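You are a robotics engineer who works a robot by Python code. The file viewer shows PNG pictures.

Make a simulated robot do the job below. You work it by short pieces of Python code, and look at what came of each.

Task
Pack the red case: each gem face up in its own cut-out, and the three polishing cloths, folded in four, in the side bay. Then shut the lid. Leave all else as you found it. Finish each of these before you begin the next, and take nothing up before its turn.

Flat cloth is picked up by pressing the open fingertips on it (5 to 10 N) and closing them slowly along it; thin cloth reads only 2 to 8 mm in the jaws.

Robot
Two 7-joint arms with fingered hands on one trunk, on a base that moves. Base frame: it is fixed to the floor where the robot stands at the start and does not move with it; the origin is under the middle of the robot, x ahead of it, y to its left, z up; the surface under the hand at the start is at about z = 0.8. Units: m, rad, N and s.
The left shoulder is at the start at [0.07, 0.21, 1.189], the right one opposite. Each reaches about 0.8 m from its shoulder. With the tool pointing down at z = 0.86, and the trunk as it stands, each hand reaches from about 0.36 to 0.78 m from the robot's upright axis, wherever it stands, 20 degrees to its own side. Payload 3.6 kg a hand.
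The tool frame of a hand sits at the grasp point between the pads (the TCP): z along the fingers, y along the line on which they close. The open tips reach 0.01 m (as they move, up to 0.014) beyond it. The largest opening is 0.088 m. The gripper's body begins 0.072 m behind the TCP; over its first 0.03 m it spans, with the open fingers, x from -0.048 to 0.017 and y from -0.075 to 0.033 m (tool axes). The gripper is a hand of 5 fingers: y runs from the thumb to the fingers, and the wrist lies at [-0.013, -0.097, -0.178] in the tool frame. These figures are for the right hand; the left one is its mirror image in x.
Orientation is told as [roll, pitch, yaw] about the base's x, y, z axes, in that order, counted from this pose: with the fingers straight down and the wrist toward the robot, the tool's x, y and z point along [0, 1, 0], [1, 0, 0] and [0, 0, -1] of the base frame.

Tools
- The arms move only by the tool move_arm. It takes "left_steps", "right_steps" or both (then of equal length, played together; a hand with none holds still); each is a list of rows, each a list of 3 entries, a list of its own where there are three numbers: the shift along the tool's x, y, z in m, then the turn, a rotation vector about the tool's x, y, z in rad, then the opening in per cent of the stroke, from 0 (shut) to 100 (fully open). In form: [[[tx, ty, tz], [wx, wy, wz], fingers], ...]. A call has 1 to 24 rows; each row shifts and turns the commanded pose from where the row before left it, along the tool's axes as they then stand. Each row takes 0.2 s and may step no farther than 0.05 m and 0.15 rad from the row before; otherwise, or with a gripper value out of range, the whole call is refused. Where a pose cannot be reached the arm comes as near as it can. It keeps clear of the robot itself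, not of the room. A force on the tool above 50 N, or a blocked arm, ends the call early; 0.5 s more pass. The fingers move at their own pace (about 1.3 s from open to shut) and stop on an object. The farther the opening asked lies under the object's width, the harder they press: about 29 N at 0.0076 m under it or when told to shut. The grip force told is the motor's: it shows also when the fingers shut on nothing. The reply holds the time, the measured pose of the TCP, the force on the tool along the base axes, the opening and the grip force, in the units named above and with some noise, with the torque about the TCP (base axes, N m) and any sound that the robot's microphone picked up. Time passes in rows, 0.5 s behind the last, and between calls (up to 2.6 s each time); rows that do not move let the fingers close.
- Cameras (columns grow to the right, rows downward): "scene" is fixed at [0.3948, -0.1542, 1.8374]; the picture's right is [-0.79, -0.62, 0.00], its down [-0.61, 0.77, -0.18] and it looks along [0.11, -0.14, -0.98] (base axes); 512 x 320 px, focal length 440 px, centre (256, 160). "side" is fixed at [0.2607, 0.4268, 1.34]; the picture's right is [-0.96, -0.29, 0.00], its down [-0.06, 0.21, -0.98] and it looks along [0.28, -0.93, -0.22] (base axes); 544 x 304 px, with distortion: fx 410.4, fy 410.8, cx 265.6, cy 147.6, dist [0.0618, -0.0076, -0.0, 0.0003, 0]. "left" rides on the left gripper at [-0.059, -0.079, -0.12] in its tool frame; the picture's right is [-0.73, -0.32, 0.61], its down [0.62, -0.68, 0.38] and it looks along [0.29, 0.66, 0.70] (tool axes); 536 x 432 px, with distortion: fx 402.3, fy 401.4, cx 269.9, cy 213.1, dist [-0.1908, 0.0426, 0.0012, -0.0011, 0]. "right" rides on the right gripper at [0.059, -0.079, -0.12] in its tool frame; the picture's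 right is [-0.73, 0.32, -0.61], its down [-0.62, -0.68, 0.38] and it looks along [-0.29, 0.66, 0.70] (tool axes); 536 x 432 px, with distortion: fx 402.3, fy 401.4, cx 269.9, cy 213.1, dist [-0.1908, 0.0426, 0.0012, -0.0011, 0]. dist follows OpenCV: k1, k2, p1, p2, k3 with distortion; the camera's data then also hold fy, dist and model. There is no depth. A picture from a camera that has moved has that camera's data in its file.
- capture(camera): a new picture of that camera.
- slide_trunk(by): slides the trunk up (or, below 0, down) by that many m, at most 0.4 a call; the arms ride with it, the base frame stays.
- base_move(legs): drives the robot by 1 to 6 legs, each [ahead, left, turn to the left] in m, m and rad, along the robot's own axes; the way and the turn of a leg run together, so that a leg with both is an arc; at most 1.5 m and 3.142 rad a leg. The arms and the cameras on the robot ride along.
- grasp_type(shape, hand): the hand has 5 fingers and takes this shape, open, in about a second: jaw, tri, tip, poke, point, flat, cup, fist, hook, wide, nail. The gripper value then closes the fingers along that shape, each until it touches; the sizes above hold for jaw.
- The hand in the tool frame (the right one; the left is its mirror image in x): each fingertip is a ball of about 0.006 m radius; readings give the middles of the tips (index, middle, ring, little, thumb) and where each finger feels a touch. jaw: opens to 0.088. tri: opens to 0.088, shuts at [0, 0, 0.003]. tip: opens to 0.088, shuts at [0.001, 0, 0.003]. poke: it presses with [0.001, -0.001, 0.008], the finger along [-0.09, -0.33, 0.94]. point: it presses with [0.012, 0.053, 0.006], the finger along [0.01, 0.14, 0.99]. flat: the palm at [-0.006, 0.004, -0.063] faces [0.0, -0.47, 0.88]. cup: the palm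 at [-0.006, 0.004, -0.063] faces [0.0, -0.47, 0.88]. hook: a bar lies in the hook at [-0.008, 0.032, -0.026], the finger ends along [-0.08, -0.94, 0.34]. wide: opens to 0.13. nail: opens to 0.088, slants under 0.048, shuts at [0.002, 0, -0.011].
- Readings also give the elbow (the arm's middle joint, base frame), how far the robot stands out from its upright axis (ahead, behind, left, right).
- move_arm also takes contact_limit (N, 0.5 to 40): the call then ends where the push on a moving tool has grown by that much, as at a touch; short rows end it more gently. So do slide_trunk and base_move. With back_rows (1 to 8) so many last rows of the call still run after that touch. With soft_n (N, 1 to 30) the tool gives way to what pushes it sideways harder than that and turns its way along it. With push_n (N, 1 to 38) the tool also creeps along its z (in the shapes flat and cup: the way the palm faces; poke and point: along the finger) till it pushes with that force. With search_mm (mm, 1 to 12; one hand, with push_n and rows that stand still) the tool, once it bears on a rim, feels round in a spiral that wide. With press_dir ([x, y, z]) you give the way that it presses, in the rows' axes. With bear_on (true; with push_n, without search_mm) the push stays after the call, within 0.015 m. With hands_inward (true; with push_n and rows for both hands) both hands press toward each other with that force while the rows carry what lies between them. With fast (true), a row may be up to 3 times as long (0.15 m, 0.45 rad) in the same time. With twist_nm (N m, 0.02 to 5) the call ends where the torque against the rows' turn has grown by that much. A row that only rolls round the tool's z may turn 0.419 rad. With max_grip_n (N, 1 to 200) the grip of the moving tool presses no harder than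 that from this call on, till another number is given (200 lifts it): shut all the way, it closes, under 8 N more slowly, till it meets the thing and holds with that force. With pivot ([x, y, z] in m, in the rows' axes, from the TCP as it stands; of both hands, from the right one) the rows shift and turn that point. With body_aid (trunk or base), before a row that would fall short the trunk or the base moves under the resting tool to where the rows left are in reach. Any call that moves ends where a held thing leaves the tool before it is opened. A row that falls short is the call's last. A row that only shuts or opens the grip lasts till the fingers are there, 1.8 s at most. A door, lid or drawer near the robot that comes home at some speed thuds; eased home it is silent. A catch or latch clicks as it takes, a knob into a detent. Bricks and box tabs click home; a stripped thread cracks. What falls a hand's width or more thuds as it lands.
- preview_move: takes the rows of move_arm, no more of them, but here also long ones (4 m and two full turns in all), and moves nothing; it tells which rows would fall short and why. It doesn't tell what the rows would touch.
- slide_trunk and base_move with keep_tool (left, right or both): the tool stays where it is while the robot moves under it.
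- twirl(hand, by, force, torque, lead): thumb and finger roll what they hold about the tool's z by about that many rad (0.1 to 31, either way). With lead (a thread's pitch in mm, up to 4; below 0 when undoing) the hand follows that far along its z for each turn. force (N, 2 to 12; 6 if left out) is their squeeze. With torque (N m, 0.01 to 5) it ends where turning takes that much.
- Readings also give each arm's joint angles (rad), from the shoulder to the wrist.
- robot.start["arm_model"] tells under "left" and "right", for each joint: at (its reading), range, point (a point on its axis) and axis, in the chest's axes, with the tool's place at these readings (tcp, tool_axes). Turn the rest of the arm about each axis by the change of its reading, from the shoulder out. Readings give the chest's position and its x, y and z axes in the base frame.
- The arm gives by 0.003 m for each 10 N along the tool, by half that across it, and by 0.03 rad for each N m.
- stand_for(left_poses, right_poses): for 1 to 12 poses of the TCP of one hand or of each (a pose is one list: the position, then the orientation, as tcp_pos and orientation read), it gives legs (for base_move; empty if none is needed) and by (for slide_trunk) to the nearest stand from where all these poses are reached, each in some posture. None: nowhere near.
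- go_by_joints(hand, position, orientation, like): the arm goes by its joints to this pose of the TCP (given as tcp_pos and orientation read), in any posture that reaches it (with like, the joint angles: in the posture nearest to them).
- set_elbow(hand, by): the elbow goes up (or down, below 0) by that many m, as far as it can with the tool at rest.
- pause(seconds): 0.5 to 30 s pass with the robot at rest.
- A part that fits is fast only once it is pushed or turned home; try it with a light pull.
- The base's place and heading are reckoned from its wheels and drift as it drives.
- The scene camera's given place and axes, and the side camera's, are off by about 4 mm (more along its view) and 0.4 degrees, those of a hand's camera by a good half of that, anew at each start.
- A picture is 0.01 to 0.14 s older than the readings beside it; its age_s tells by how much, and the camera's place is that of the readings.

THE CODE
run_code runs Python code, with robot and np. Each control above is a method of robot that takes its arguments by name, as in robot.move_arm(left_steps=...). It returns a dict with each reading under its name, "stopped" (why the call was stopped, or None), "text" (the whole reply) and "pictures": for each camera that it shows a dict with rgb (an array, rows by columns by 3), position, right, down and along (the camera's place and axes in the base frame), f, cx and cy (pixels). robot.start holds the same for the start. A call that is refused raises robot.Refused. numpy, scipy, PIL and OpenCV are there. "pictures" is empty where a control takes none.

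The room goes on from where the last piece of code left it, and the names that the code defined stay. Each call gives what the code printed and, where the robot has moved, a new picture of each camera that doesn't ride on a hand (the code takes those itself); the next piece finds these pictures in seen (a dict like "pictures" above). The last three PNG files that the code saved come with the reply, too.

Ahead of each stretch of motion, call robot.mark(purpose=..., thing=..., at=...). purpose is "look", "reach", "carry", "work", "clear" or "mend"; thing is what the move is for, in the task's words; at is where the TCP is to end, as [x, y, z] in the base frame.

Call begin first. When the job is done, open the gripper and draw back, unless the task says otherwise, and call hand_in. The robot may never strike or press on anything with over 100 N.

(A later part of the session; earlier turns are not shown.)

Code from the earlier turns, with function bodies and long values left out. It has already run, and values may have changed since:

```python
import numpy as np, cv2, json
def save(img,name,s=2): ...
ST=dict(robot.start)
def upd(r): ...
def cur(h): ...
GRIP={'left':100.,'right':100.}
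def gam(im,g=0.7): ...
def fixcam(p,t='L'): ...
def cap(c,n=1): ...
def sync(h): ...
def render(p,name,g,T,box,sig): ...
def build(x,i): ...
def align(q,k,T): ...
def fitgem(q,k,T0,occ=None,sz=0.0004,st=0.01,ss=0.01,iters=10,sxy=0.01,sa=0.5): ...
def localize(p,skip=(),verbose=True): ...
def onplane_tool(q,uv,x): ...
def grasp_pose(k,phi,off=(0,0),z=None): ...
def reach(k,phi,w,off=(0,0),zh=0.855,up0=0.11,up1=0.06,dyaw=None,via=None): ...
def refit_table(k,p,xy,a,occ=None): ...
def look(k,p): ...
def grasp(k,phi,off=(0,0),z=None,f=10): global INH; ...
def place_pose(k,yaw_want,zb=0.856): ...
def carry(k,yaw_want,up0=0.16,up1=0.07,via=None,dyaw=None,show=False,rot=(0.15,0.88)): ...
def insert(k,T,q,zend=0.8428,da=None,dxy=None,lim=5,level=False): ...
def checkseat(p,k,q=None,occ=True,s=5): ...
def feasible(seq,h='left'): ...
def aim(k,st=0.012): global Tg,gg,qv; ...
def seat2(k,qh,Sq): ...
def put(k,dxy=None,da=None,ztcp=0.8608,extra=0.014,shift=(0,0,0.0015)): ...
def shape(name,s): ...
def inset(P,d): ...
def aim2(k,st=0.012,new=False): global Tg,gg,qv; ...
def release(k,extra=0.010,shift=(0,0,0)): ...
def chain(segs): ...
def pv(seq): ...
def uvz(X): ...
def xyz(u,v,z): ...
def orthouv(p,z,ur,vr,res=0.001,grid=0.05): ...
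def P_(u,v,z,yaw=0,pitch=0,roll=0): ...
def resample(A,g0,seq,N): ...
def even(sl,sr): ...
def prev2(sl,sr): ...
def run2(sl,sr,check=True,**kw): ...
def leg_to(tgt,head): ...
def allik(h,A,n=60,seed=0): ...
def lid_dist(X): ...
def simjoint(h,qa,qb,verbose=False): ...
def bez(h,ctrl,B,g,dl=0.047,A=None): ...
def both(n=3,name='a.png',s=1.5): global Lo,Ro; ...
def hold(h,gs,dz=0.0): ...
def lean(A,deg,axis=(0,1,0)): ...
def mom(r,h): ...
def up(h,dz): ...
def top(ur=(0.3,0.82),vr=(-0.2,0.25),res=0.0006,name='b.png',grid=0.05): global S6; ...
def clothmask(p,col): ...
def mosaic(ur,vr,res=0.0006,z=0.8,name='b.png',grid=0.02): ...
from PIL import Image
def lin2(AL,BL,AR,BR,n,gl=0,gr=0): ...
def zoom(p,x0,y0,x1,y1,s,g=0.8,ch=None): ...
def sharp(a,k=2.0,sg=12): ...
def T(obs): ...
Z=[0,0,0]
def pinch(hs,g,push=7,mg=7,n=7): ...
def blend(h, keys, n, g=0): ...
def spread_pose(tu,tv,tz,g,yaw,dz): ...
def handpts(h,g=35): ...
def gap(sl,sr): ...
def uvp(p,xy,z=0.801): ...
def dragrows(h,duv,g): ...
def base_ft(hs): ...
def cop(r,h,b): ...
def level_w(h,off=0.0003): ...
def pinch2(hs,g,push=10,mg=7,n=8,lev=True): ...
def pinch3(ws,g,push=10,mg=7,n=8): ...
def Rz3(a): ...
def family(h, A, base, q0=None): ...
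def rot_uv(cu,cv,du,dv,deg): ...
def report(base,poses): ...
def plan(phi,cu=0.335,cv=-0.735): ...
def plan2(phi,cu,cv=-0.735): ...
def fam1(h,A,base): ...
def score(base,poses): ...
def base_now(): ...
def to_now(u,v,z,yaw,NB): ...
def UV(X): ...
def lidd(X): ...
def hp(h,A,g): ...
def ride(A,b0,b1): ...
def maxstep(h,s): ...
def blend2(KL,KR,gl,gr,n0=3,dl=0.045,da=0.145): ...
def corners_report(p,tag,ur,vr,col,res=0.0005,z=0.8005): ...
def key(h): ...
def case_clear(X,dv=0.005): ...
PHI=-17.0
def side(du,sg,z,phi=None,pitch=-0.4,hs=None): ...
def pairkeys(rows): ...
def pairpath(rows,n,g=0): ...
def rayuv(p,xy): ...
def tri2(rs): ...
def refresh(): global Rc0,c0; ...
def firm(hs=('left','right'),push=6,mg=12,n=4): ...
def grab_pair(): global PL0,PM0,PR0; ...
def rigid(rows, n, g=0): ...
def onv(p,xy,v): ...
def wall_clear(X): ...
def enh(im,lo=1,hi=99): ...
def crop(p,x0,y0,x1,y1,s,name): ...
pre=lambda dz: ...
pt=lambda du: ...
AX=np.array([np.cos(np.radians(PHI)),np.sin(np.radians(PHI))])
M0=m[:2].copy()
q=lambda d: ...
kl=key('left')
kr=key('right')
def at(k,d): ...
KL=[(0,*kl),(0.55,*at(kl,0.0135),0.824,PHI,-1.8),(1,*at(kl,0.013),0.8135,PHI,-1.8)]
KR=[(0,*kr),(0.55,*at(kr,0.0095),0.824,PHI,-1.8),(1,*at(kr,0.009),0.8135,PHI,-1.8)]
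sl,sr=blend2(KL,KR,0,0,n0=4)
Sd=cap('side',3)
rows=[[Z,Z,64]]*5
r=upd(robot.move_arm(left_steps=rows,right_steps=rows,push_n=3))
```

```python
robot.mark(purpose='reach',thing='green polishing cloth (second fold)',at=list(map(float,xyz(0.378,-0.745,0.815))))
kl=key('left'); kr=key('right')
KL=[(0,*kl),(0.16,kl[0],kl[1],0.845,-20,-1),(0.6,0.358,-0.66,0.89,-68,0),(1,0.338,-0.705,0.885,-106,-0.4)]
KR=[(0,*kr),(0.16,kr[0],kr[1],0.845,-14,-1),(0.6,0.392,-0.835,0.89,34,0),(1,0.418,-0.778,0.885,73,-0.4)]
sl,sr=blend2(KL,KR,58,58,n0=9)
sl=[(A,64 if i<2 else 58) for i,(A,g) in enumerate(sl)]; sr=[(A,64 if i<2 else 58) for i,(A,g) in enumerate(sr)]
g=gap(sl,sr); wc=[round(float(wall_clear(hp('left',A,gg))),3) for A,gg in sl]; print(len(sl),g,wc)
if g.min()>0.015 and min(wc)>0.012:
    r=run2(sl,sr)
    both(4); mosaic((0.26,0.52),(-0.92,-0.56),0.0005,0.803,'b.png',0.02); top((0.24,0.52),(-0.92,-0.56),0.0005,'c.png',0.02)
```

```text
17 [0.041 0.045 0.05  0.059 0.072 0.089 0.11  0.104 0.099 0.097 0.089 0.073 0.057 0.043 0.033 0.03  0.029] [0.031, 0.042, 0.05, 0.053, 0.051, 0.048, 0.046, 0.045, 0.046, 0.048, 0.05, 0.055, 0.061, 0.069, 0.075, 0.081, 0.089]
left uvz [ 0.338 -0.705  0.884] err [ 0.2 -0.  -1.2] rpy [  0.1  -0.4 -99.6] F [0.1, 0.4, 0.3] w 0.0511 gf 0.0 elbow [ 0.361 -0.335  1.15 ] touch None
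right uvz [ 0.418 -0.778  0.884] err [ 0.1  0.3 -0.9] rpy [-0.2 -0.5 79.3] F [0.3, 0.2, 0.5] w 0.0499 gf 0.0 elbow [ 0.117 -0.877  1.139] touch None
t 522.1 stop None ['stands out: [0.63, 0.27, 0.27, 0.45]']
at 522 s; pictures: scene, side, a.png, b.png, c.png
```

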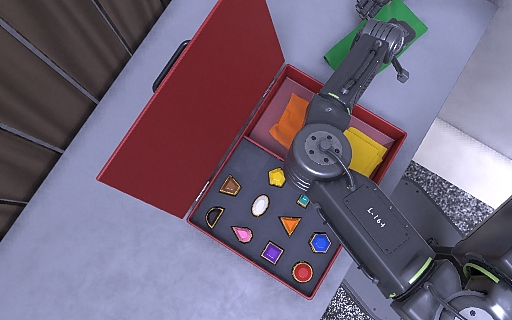

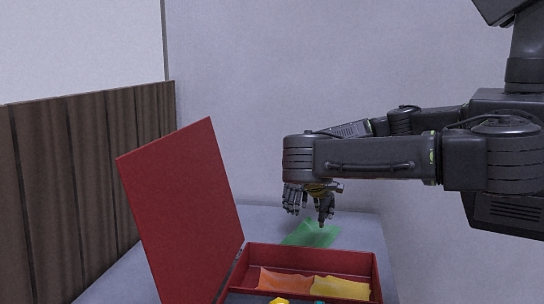

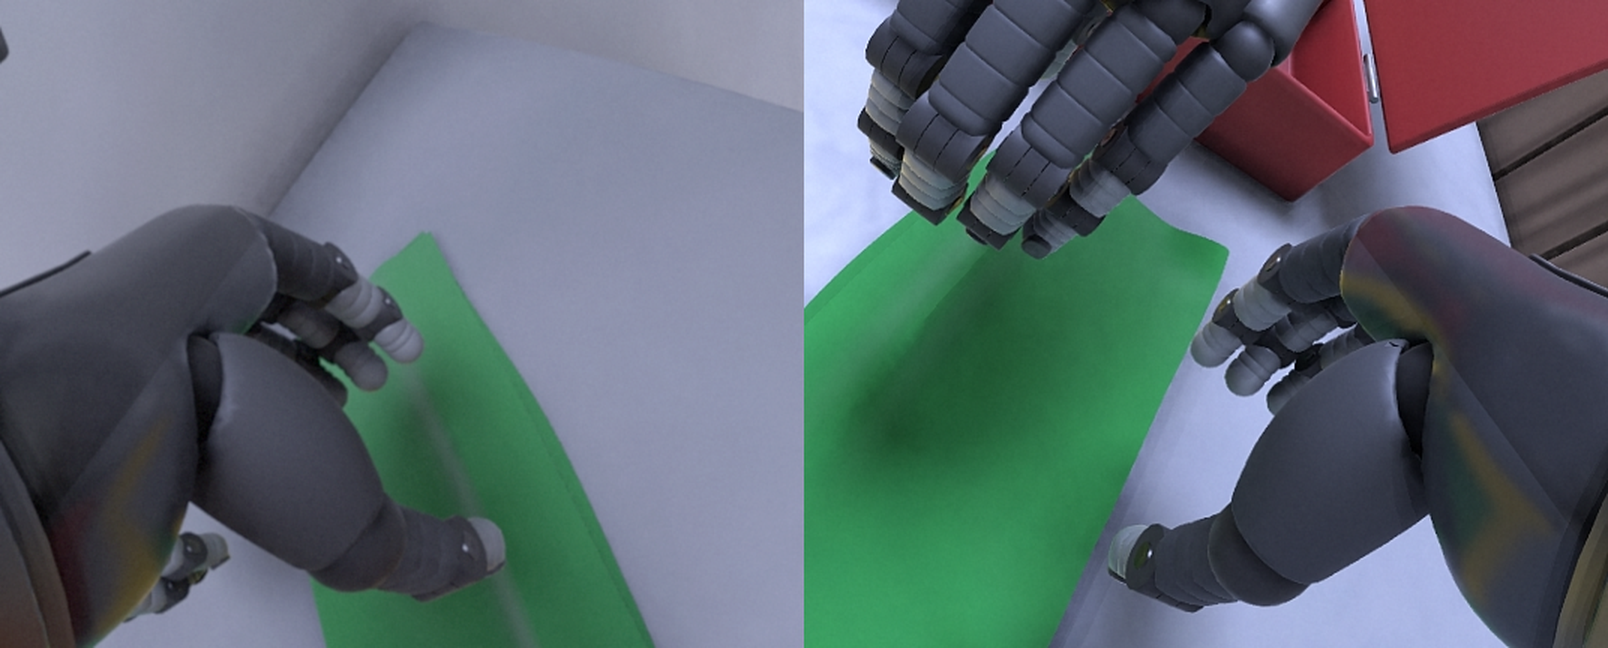

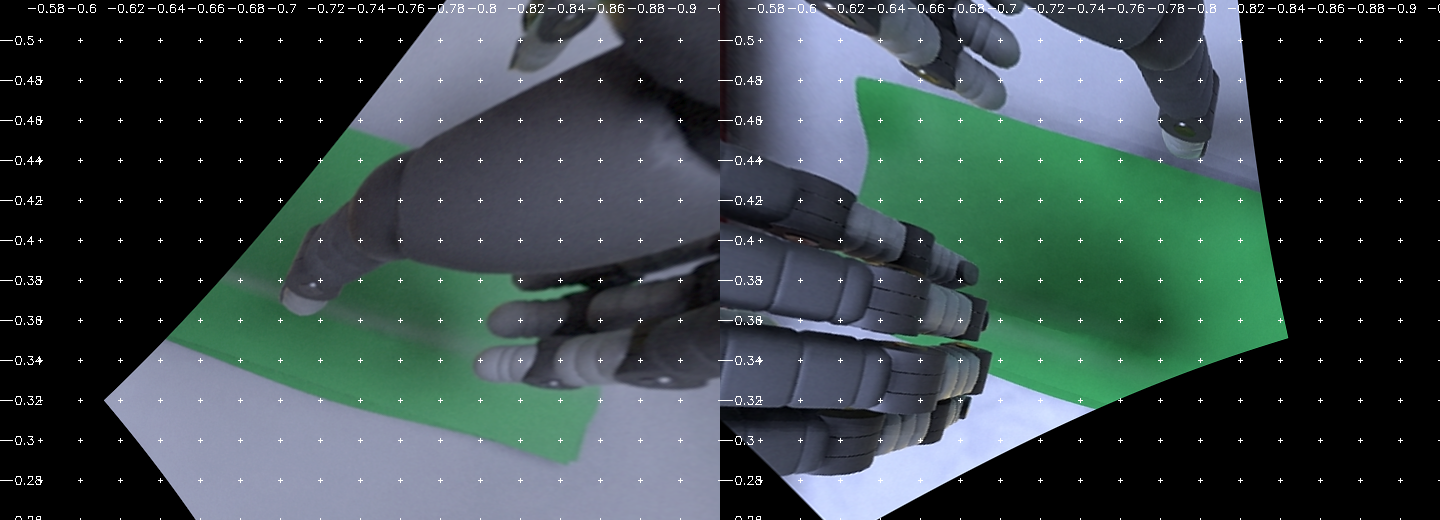

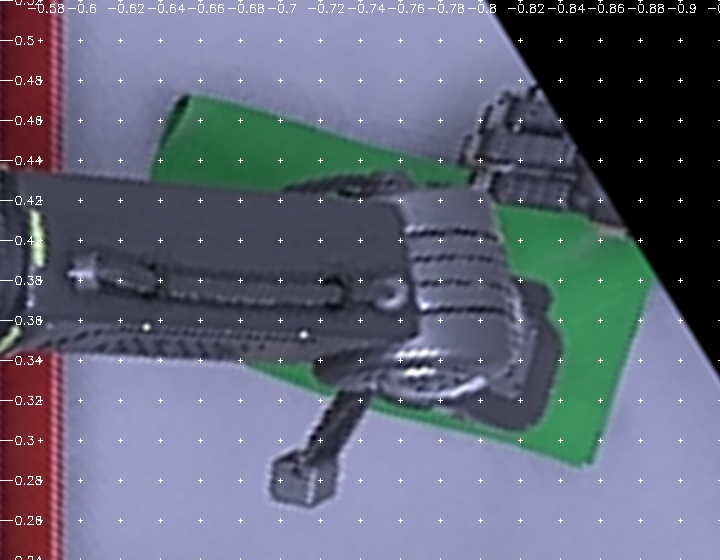

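```python
sync('left'); sync('right'); kl=key('left'); kr=key('right')
NL=(0.336,-0.7286); NR=(0.420,-0.758)
KL=[(0,*kl),(0.6,*NL,0.843,-107.5,-0.5),(1,*NL,0.8165,-107.5,-0.5)]
KR=[(0,*kr),(0.6,*NR,0.843,72.5,-0.8),(1,*NR,0.8175,72.5,-0.8)]
sl,sr=blend2(KL,KR,58,58,n0=5)
g=gap(sl,sr); print(g)
if g.min()>0.012:
    r=run2(sl,sr)
    print({h:np.degrees(level_w(h)) for h in ('left','right')})
    for h in ('left','right'):
        t=np.array(ST[h+'_fingertips']); A=cur(h); print(h,np.round(UV(t@A[1].T+A[0]),4).tolist())
    both(3); mosaic((0.26,0.50),(-0.90,-0.60),0.0004,0.803,'b.png',0.02)
```

```text
[0.025 0.022 0.021 0.021 0.021]
left uvz [ 0.336 -0.729  0.816] err [ 0.2  0.  -0.4] rpy [   0.1   -0.5 -101.3] F [0.2, 0.6, 0.3] w 0.0511 gf 0.1 elbow [ 0.329 -0.362  1.079] touch None
right uvz [ 0.419 -0.758  0.817] err [-0.4 -0.5 -0.5] rpy [-0.1 -0.6 78.8] F [0.6, 0.7, 0.4] w 0.0499 gf 0.1 elbow [ 0.129 -0.858  1.106] touch None
t 523.8 stop None ['stands out: [0.62, 0.27, 0.27, 0.43]']
{'left': np.float64(-0.6438165859808426), 'right': np.float64(-0.6664988870517892)}
left [[0.3209, -0.7578, 0.8131], [0.3352, -0.7618, 0.8139], [0.3484, -0.7658, 0.8163], [0.3595, -0.7716, 0.8262], [0.3461, -0.6977, 0.8141]]
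right [[0.4245, -0.7265, 0.8142], [0.438, -0.7308, 0.8139], [0.4514, -0.7355, 0.8167], [0.464, -0.7374, 0.8271], [0.4102, -0.7891, 0.815]]
at 524 s; pictures: scene, side, a.png, b.png
```

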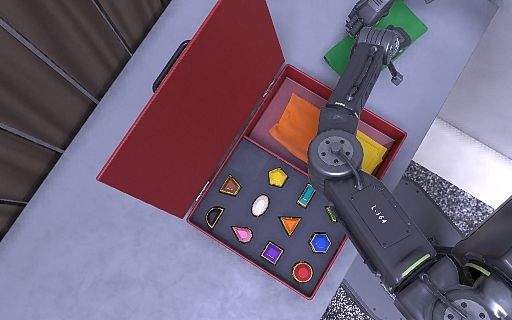

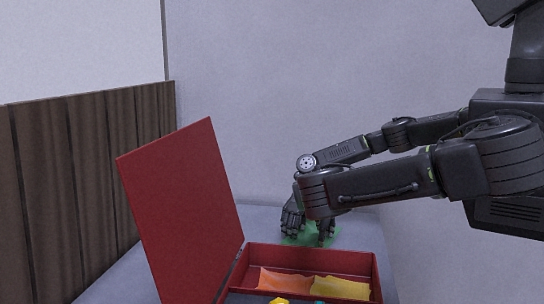

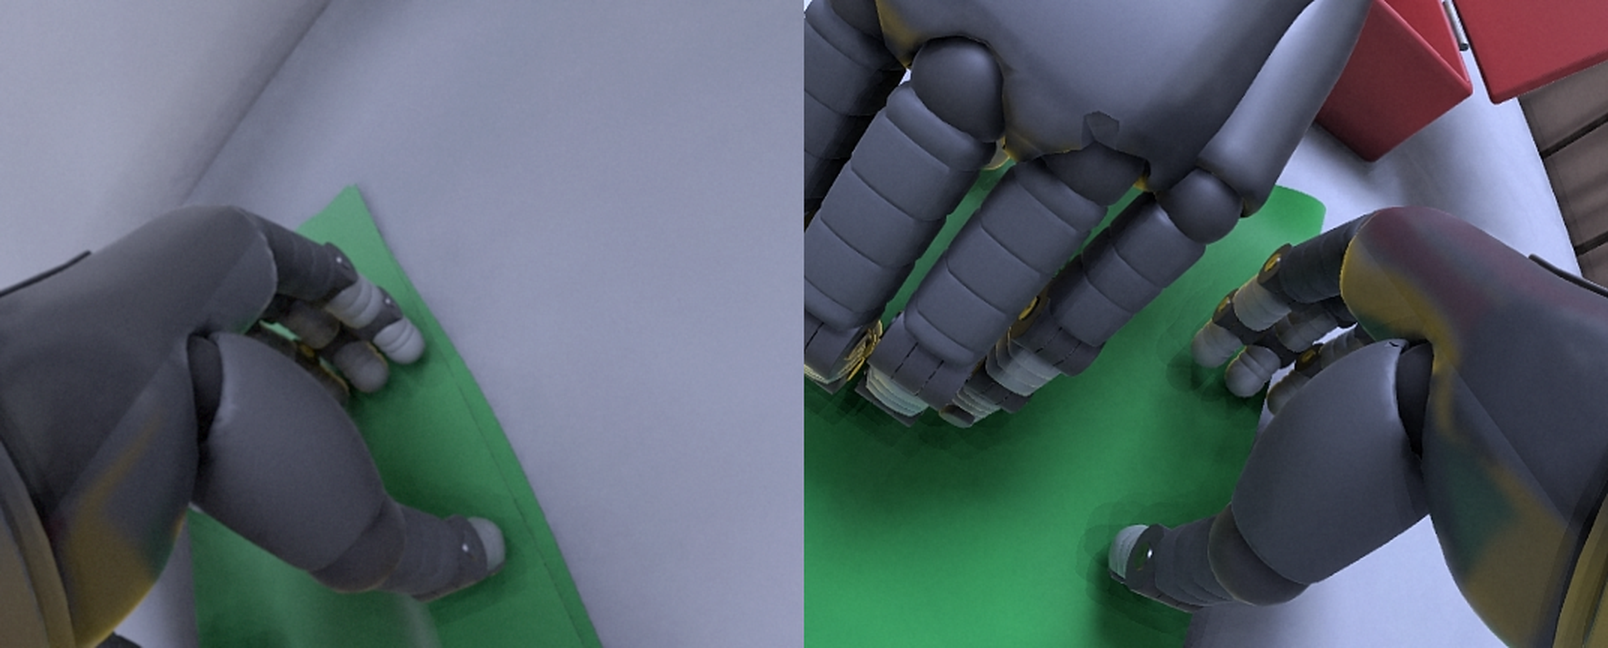

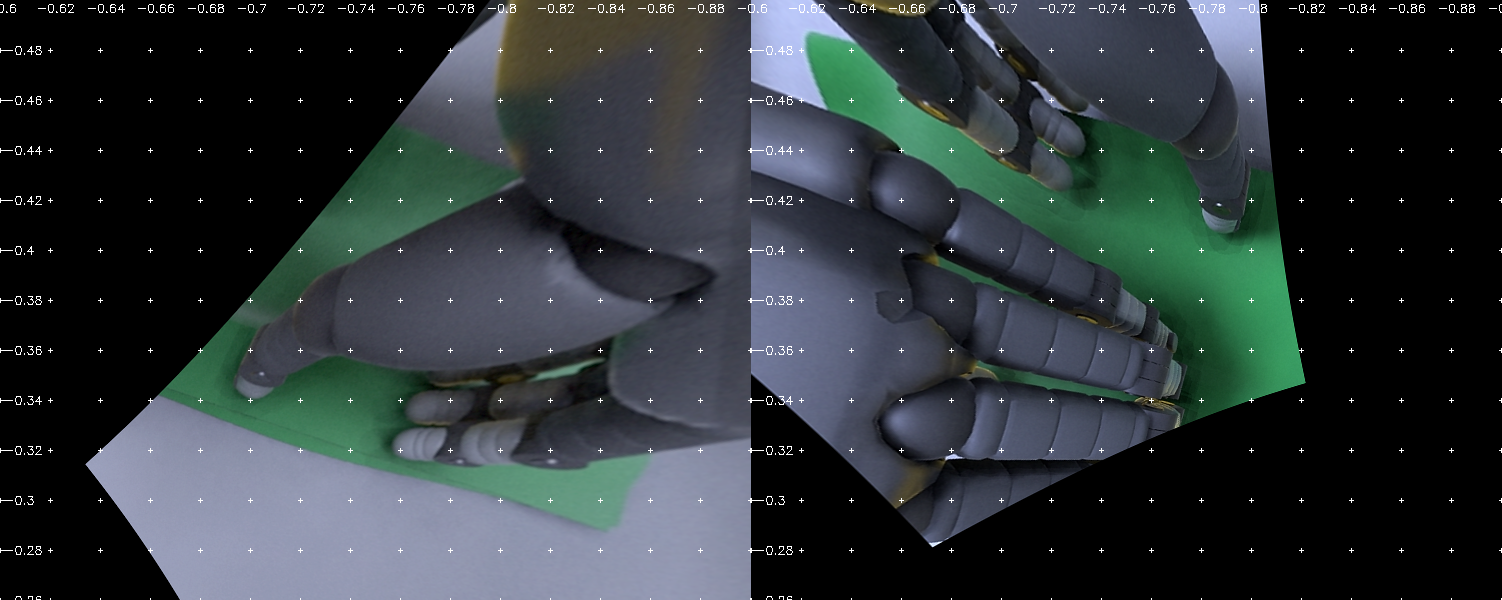

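```python
robot.mark(purpose='work',thing='green polishing cloth (second fold)',at=list(map(float,xyz(0.378,-0.743,0.811))))
r=pinch3({'left':-0.4,'right':-0.5},58,push=10,mg=7)
gp=[np.linalg.norm(np.array(r[h+'_fingertips'])[0]-np.array(r[h+'_fingertips'])[4]) for h in ('left','right')]
if max(gp)>0.0155: r=firm()
both(3)
```

```text
left pressed None [ 0.336 -0.729  0.811] [0.5, 0.0, 11.7] tips z [0.8069, 0.8076, 0.811, 0.8208, 0.8086] y [0.0306, 0.031, 0.0318, 0.034, -0.0334]
right pressed None [ 0.42  -0.758  0.81 ] [0.3, 0.1, 9.9] tips z [0.8078, 0.8085, 0.8101, 0.8205, 0.8083] y [0.0319, 0.0312, 0.0315, 0.0336, -0.0322]
left shut None [ 0.336 -0.73   0.812] [0.6, -0.9, 10.7] 0.0011 7.1 gaps [0.02  0.025] [[-0.0049, 0.0, 0.0032], [0.0094, 0.0035, 0.0038], [0.0244, 0.0001, 0.0012], [0.0359, 0.0013, -0.0092], [-0.0005, -0.0193, 0.0034]]
right shut None [ 0.42  -0.758  0.811] [-0.6, 1.3, 11.1] 0.0034 0.1 gaps [0.021 0.022] [[0.0056, 0.0049, 0.0032], [-0.0091, 0.0041, 0.0042], [-0.023, -0.0013, -0.0006], [-0.036, 0.0014, -0.0101], [0.0013, -0.0156, 0.0033]]
left None [ 0.336 -0.729  0.811] [0.4, 1.2, 7.4] 0.0 12.1 gaps [0.015 0.017] [[-0.0023, -0.0022, 0.0023], [0.0078, 0.0006, 0.0031], [0.0243, -0.0015, 0.0007], [0.0359, -0.0001, -0.0095], [0.0038, -0.0155, 0.0028]]
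right None [ 0.419 -0.757  0.811] [-1.2, 1.8, 4.3] 0.0 11.8 gaps [0.015 0.017] [[0.0025, 0.0019, 0.0031], [-0.01, -0.0002, 0.0028], [-0.022, -0.0022, 0.0003], [-0.036, 0.0014, -0.0101], [0.0006, -0.0128, 0.0025]]
at 529 s; pictures: scene, side, a.png
```

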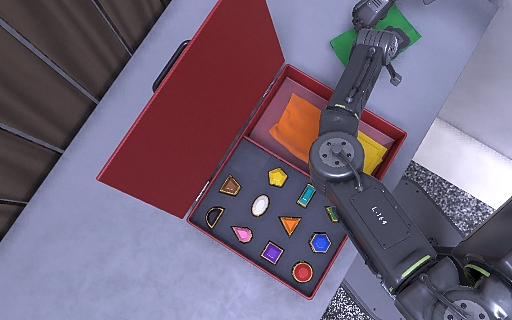

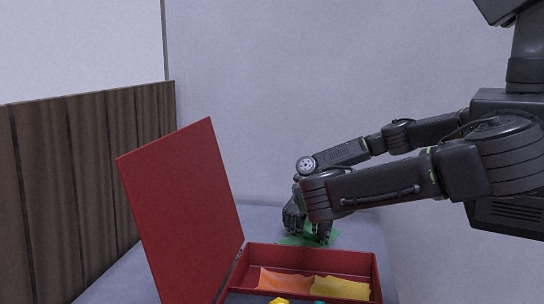

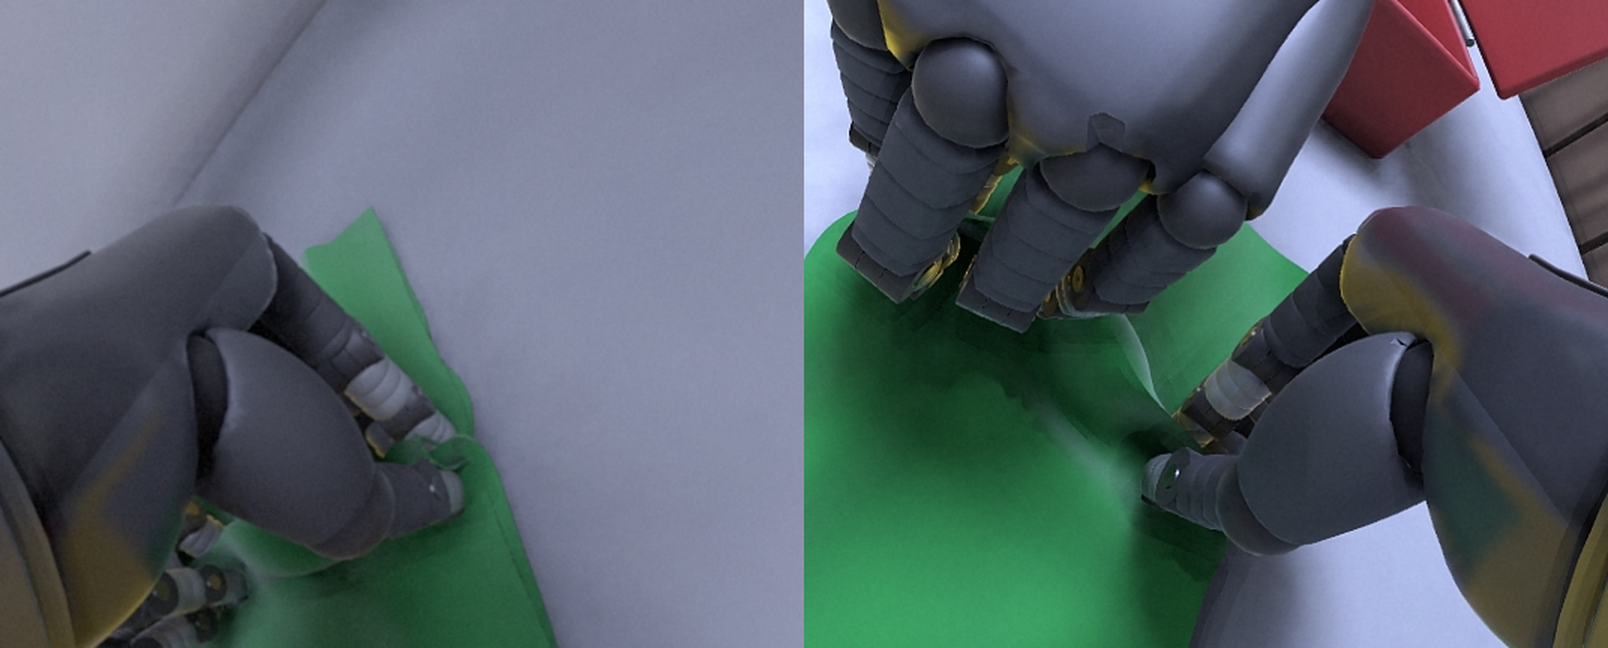

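```python
print(ST['time'])
robot.mark(purpose='carry',thing='green polishing cloth',at=list(map(float,xyz(0.36,-0.42,0.84))))
kl=key('left'); kr=key('right'); print(np.round(kl,4),np.round(kr,4))
KL=[(0,*kl),(0.3,kl[0],kl[1],0.819,kl[3],kl[4]),(1,kl[0]+0.0007,kl[1],0.858,kl[3],kl[4])]
KR=[(0,*kr),(0.3,kr[0],kr[1],0.819,kr[3],kr[4]),(1,kr[0]-0.001,kr[1],0.858,kr[3],kr[4])]
sl,sr=blend2(KL,KR,0,0,n0=4)
r=run2(sl,sr,max_grip_n=12)
both(3)
for h in ('left','right'):
    t=np.array(ST[h+'_fingertips']); print(h,np.round(np.linalg.norm(t[:2]-t[4],axis=1),4))
Sd=cap('side',3); save(Sd['rgb'][190:280,230:390],'c.png',7)
```

```text
528.5
[   0.336   -0.729    0.811 -107.695   -0.917] [ 0.419 -0.757  0.811 72.328 -0.917]
left uvz [ 0.337 -0.729  0.855] err [ 0.1 -0.1 -3.1] rpy [  -0.2   -0.8 -101.3] F [0.4, 0.1, -0.1] w 0.0 gf 11.7 elbow [ 0.337 -0.354  1.09 ] touch None
right uvz [ 0.418 -0.758  0.855] err [-0.1 -1.4 -3.5] rpy [-0.4 -1.  78.7] F [0.6, 0.8, 0.5] w 0.0 gf 11.9 elbow [ 0.12  -0.871  1.124] touch None
t 530.0 stop None ['stands out: [0.62, 0.27, 0.27, 0.45]']
left [0.013 0.015]
right [0.015 0.017]
at 530 s; pictures: scene, side, a.png, c.png
```

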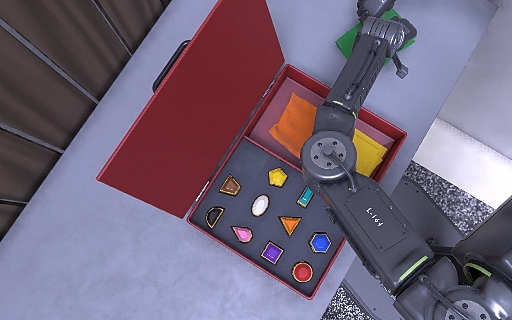

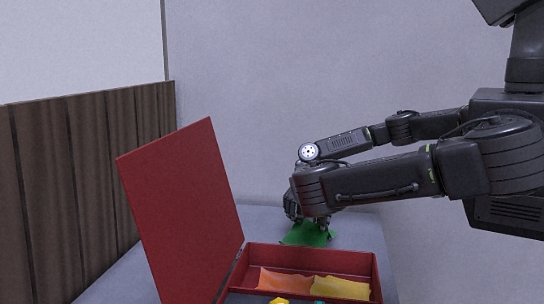

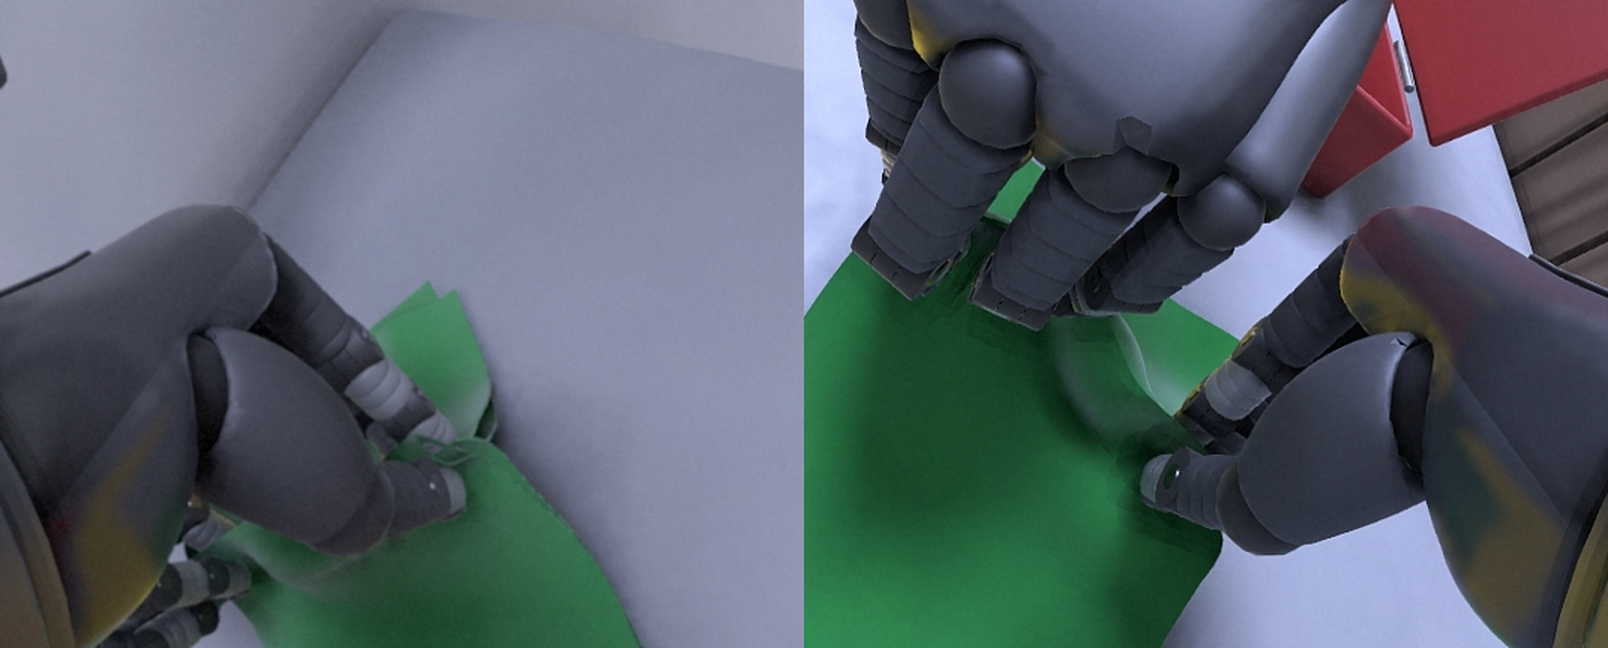

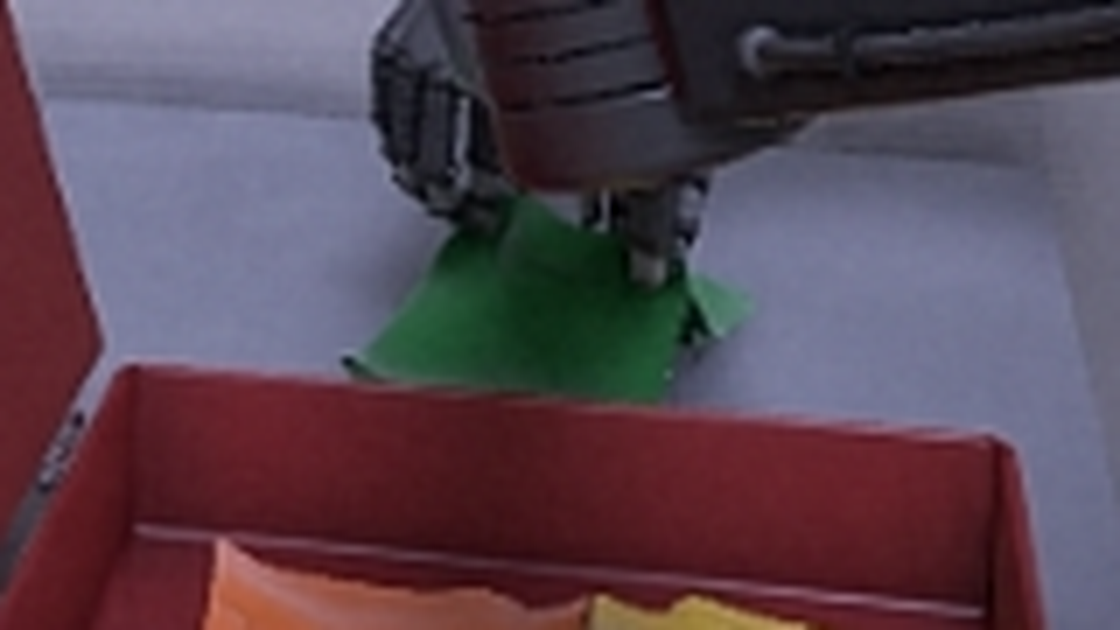

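```python
sync('left'); sync('right'); m=grab_pair(); print(m)
sl,sr=rigid([(0,*m,0),(0.42,0.377,-0.741,0.94,2),(0.75,0.368,-0.705,0.992,11),(1,0.362,-0.645,0.998,18.5)],9)
s2l,s2r=rigid([(0,0.362,-0.645,0.998,18.5),(0.36,0.36,-0.575,0.937,18.5),(0.6,0.36,-0.52,0.912,18.5),(1,0.36,-0.42,0.845,18.5)],12)
print(maxstep('left',sl),prev2(sl+s2l,sr+s2r))
r=run2(sl,sr)
both(3); Sd=cap('side',4); save(Sd['rgb'][130:304,220:420],'c.png',5)
```

```text
[ 0.378 -0.744  0.855]
(np.float64(0.028600558764123492), np.float64(0.06291439018148089)) ['every row is in reach']
left uvz [ 0.318 -0.643  0.998] err [-1.2  0.4 -0.4] rpy [ -0.1  -1.  -82.5] F [-0.2, -0.2, 0.2] w 0.0 gf 11.6 elbow [ 0.38  -0.254  1.184] touch None
right uvz [ 0.406 -0.646  0.999] err [ 0.4 -0.   0.7] rpy [-0.2 -1.  97.2] F [0.8, 0.9, 0.5] w 0.0 gf 12.3 elbow [ 0.148 -0.858  1.193] touch None
t 532.5 stop None ['stands out: [0.62, 0.27, 0.34, 0.43]']
at 534 s; pictures: scene, side, a.png, c.png
```

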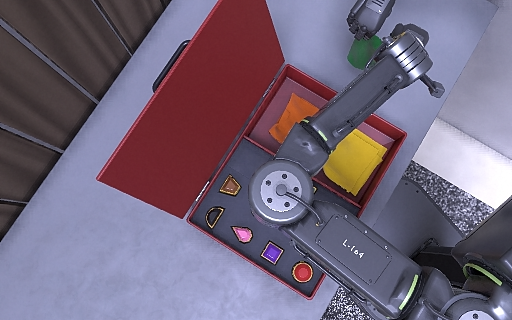

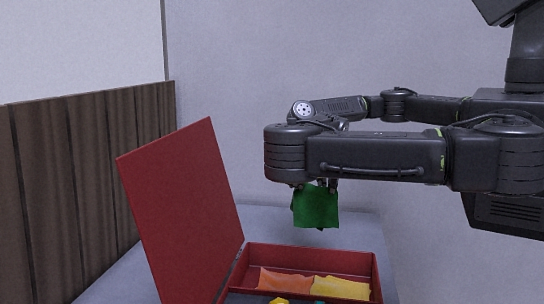

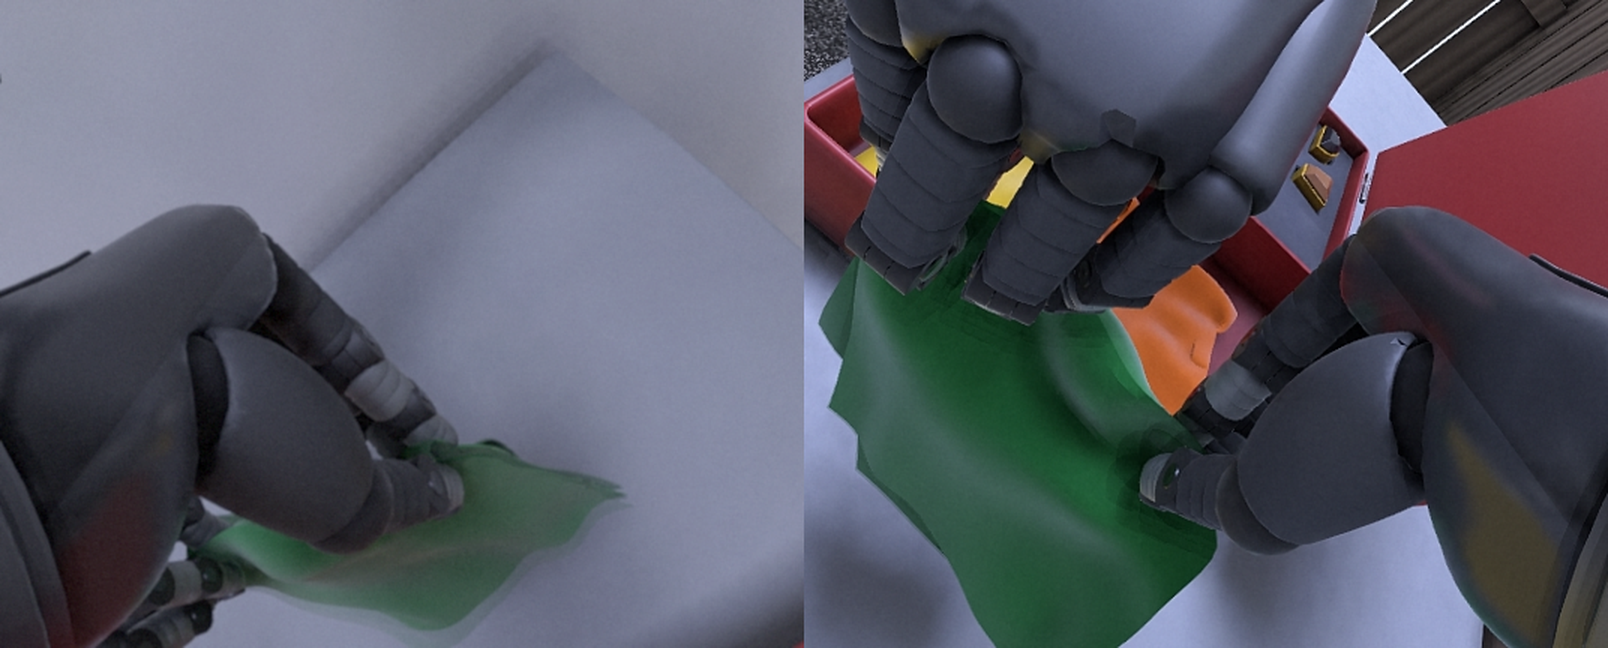

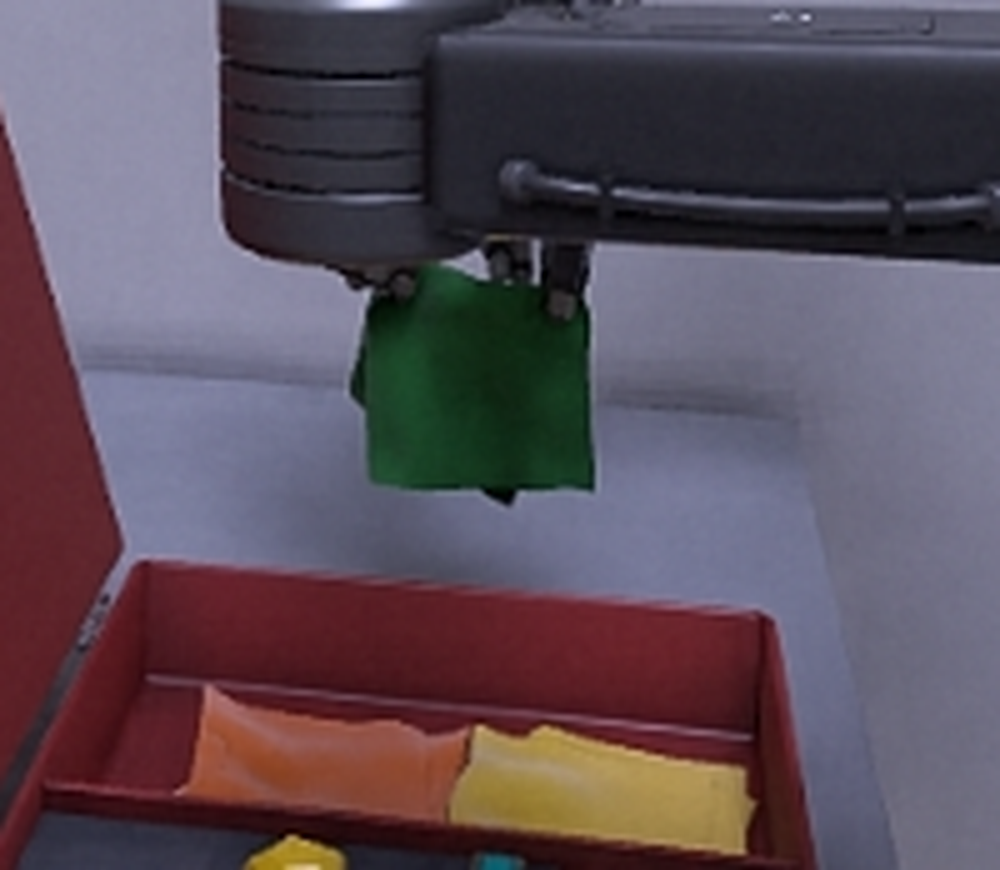

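```python
sync('left'); sync('right'); m=grab_pair(); print(m)
rows=[(0,*m,0),(0.14,0.361,-0.62,0.962,0),(0.34,0.36,-0.575,0.932,0),(0.56,0.36,-0.52,0.908,0),(0.79,0.36,-0.46,0.876,0),(1,0.36,-0.415,0.846,0)]
sl,sr=rigid(rows,15)
wl=[round(float(wall_clear(hp('left',A,0))),3) for A,g in sl]; wr=[round(float(wall_clear(hp('right',A,0))),3) for A,g in sr]; print(wl,wr)
if min(wl)>0.004 and min(wr)>0.008:
    r=run2(sl,sr)
    both(4); Sd=cap('side',3); save(Sd['rgb'][200:304,230:400],'c.png',6); top((0.18,0.56),(-0.62,-0.32),0.0005,'b.png',0.02)
```

```text
[ 0.362 -0.645  0.998]
[0.104, 0.085, 0.072, 0.063, 0.054, 0.047, 0.04, 0.035, 0.039, 0.039, 0.047, 0.049, 0.033, 0.019, 0.005] [0.117, 0.098, 0.081, 0.067, 0.055, 0.047, 0.04, 0.033, 0.024, 0.022, 0.034, 0.05, 0.043, 0.027, 0.014]
left uvz [ 0.318 -0.413  0.845] err [ 1.3  0.6 -0.2] rpy [ -0.1  -0.9 -82.6] F [0.0, 0.1, -0.1] w 0.0 gf 12.0 elbow [ 0.31  -0.045  1.135] touch None
right uvz [ 0.403 -0.416  0.846] err [-0.9  0.4 -0.4] rpy [-0.2 -1.  97.2] F [0.4, 0.0, 0.0] w 0.0 gf 12.2 elbow [ 0.224 -0.717  1.115] touch None
t 538.6 stop None ['stands out: [0.54, 0.27, 0.53, 0.27]']
at 539 s; pictures: scene, side, a.png, c.png, b.png
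```

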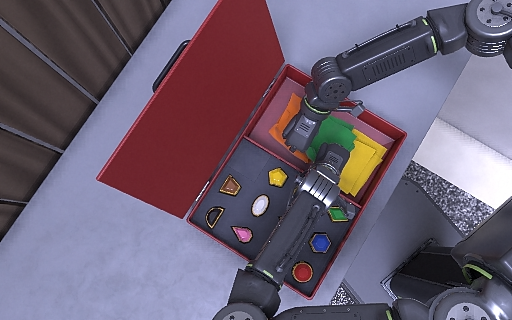

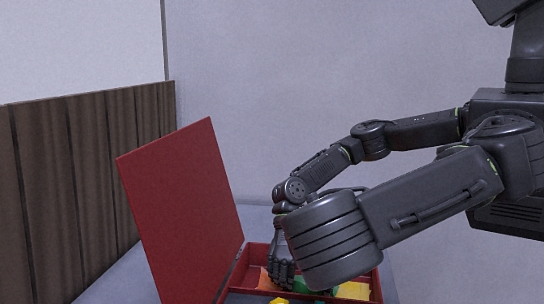

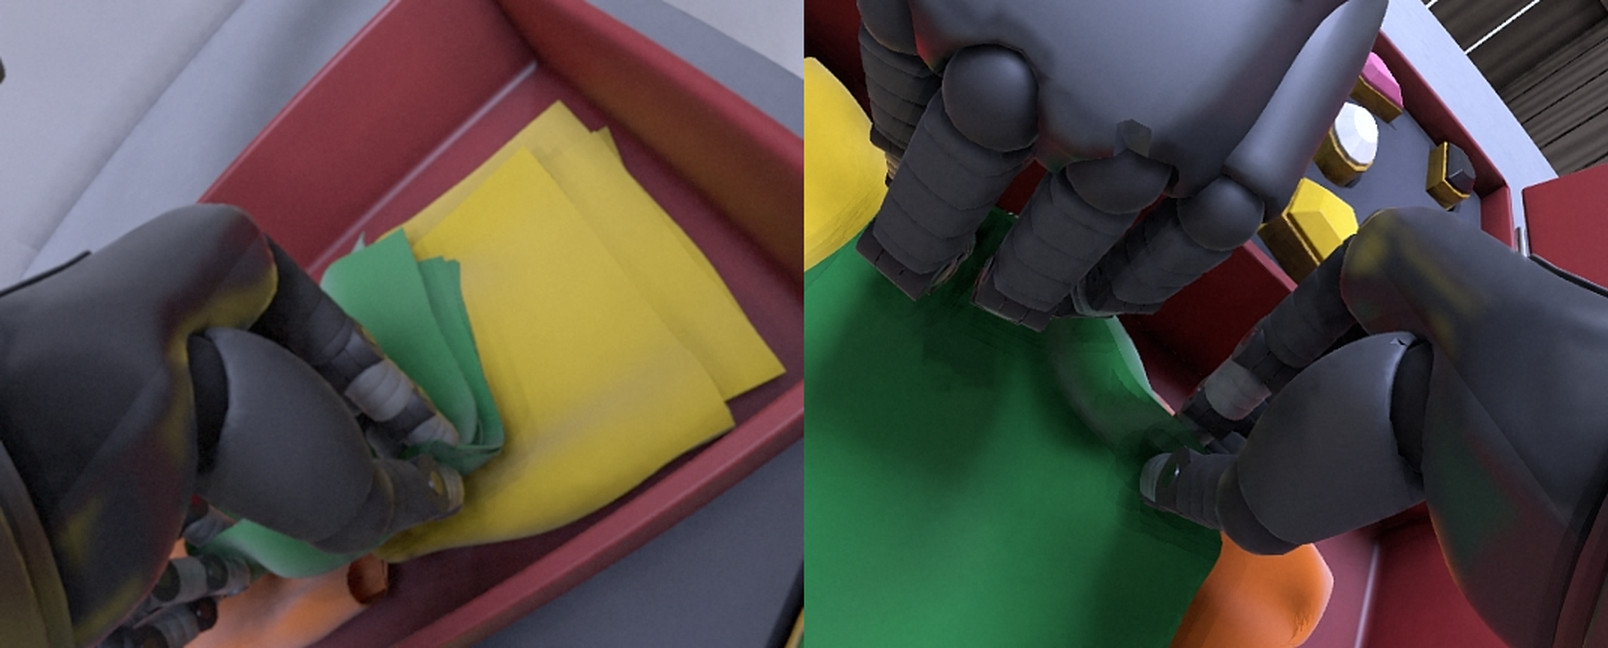

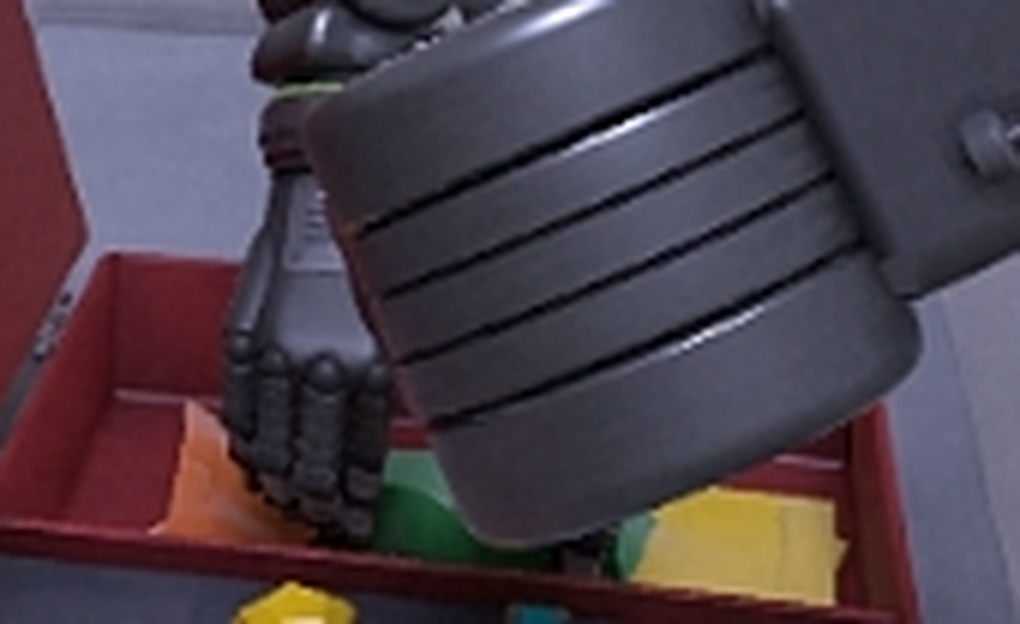

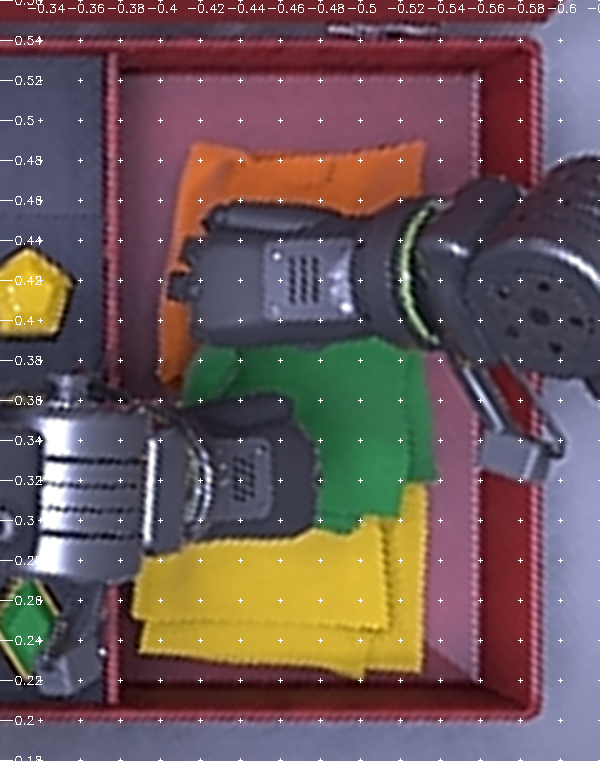

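```python
Lo=cap('left',6); S6=cap('scene',6)
crop(Lo,190,120,360,340,5,'a.png'); crop(S6,310,105,385,170,12,'c.png')
Image.fromarray(gam(orthouv(fixcam(Lo),0.818,(0.24,0.42),(-0.58,-0.38),0.00025,0.02))).save('b.png')
```

```text
at 539 s; pictures: a.png, c.png, b.png
```

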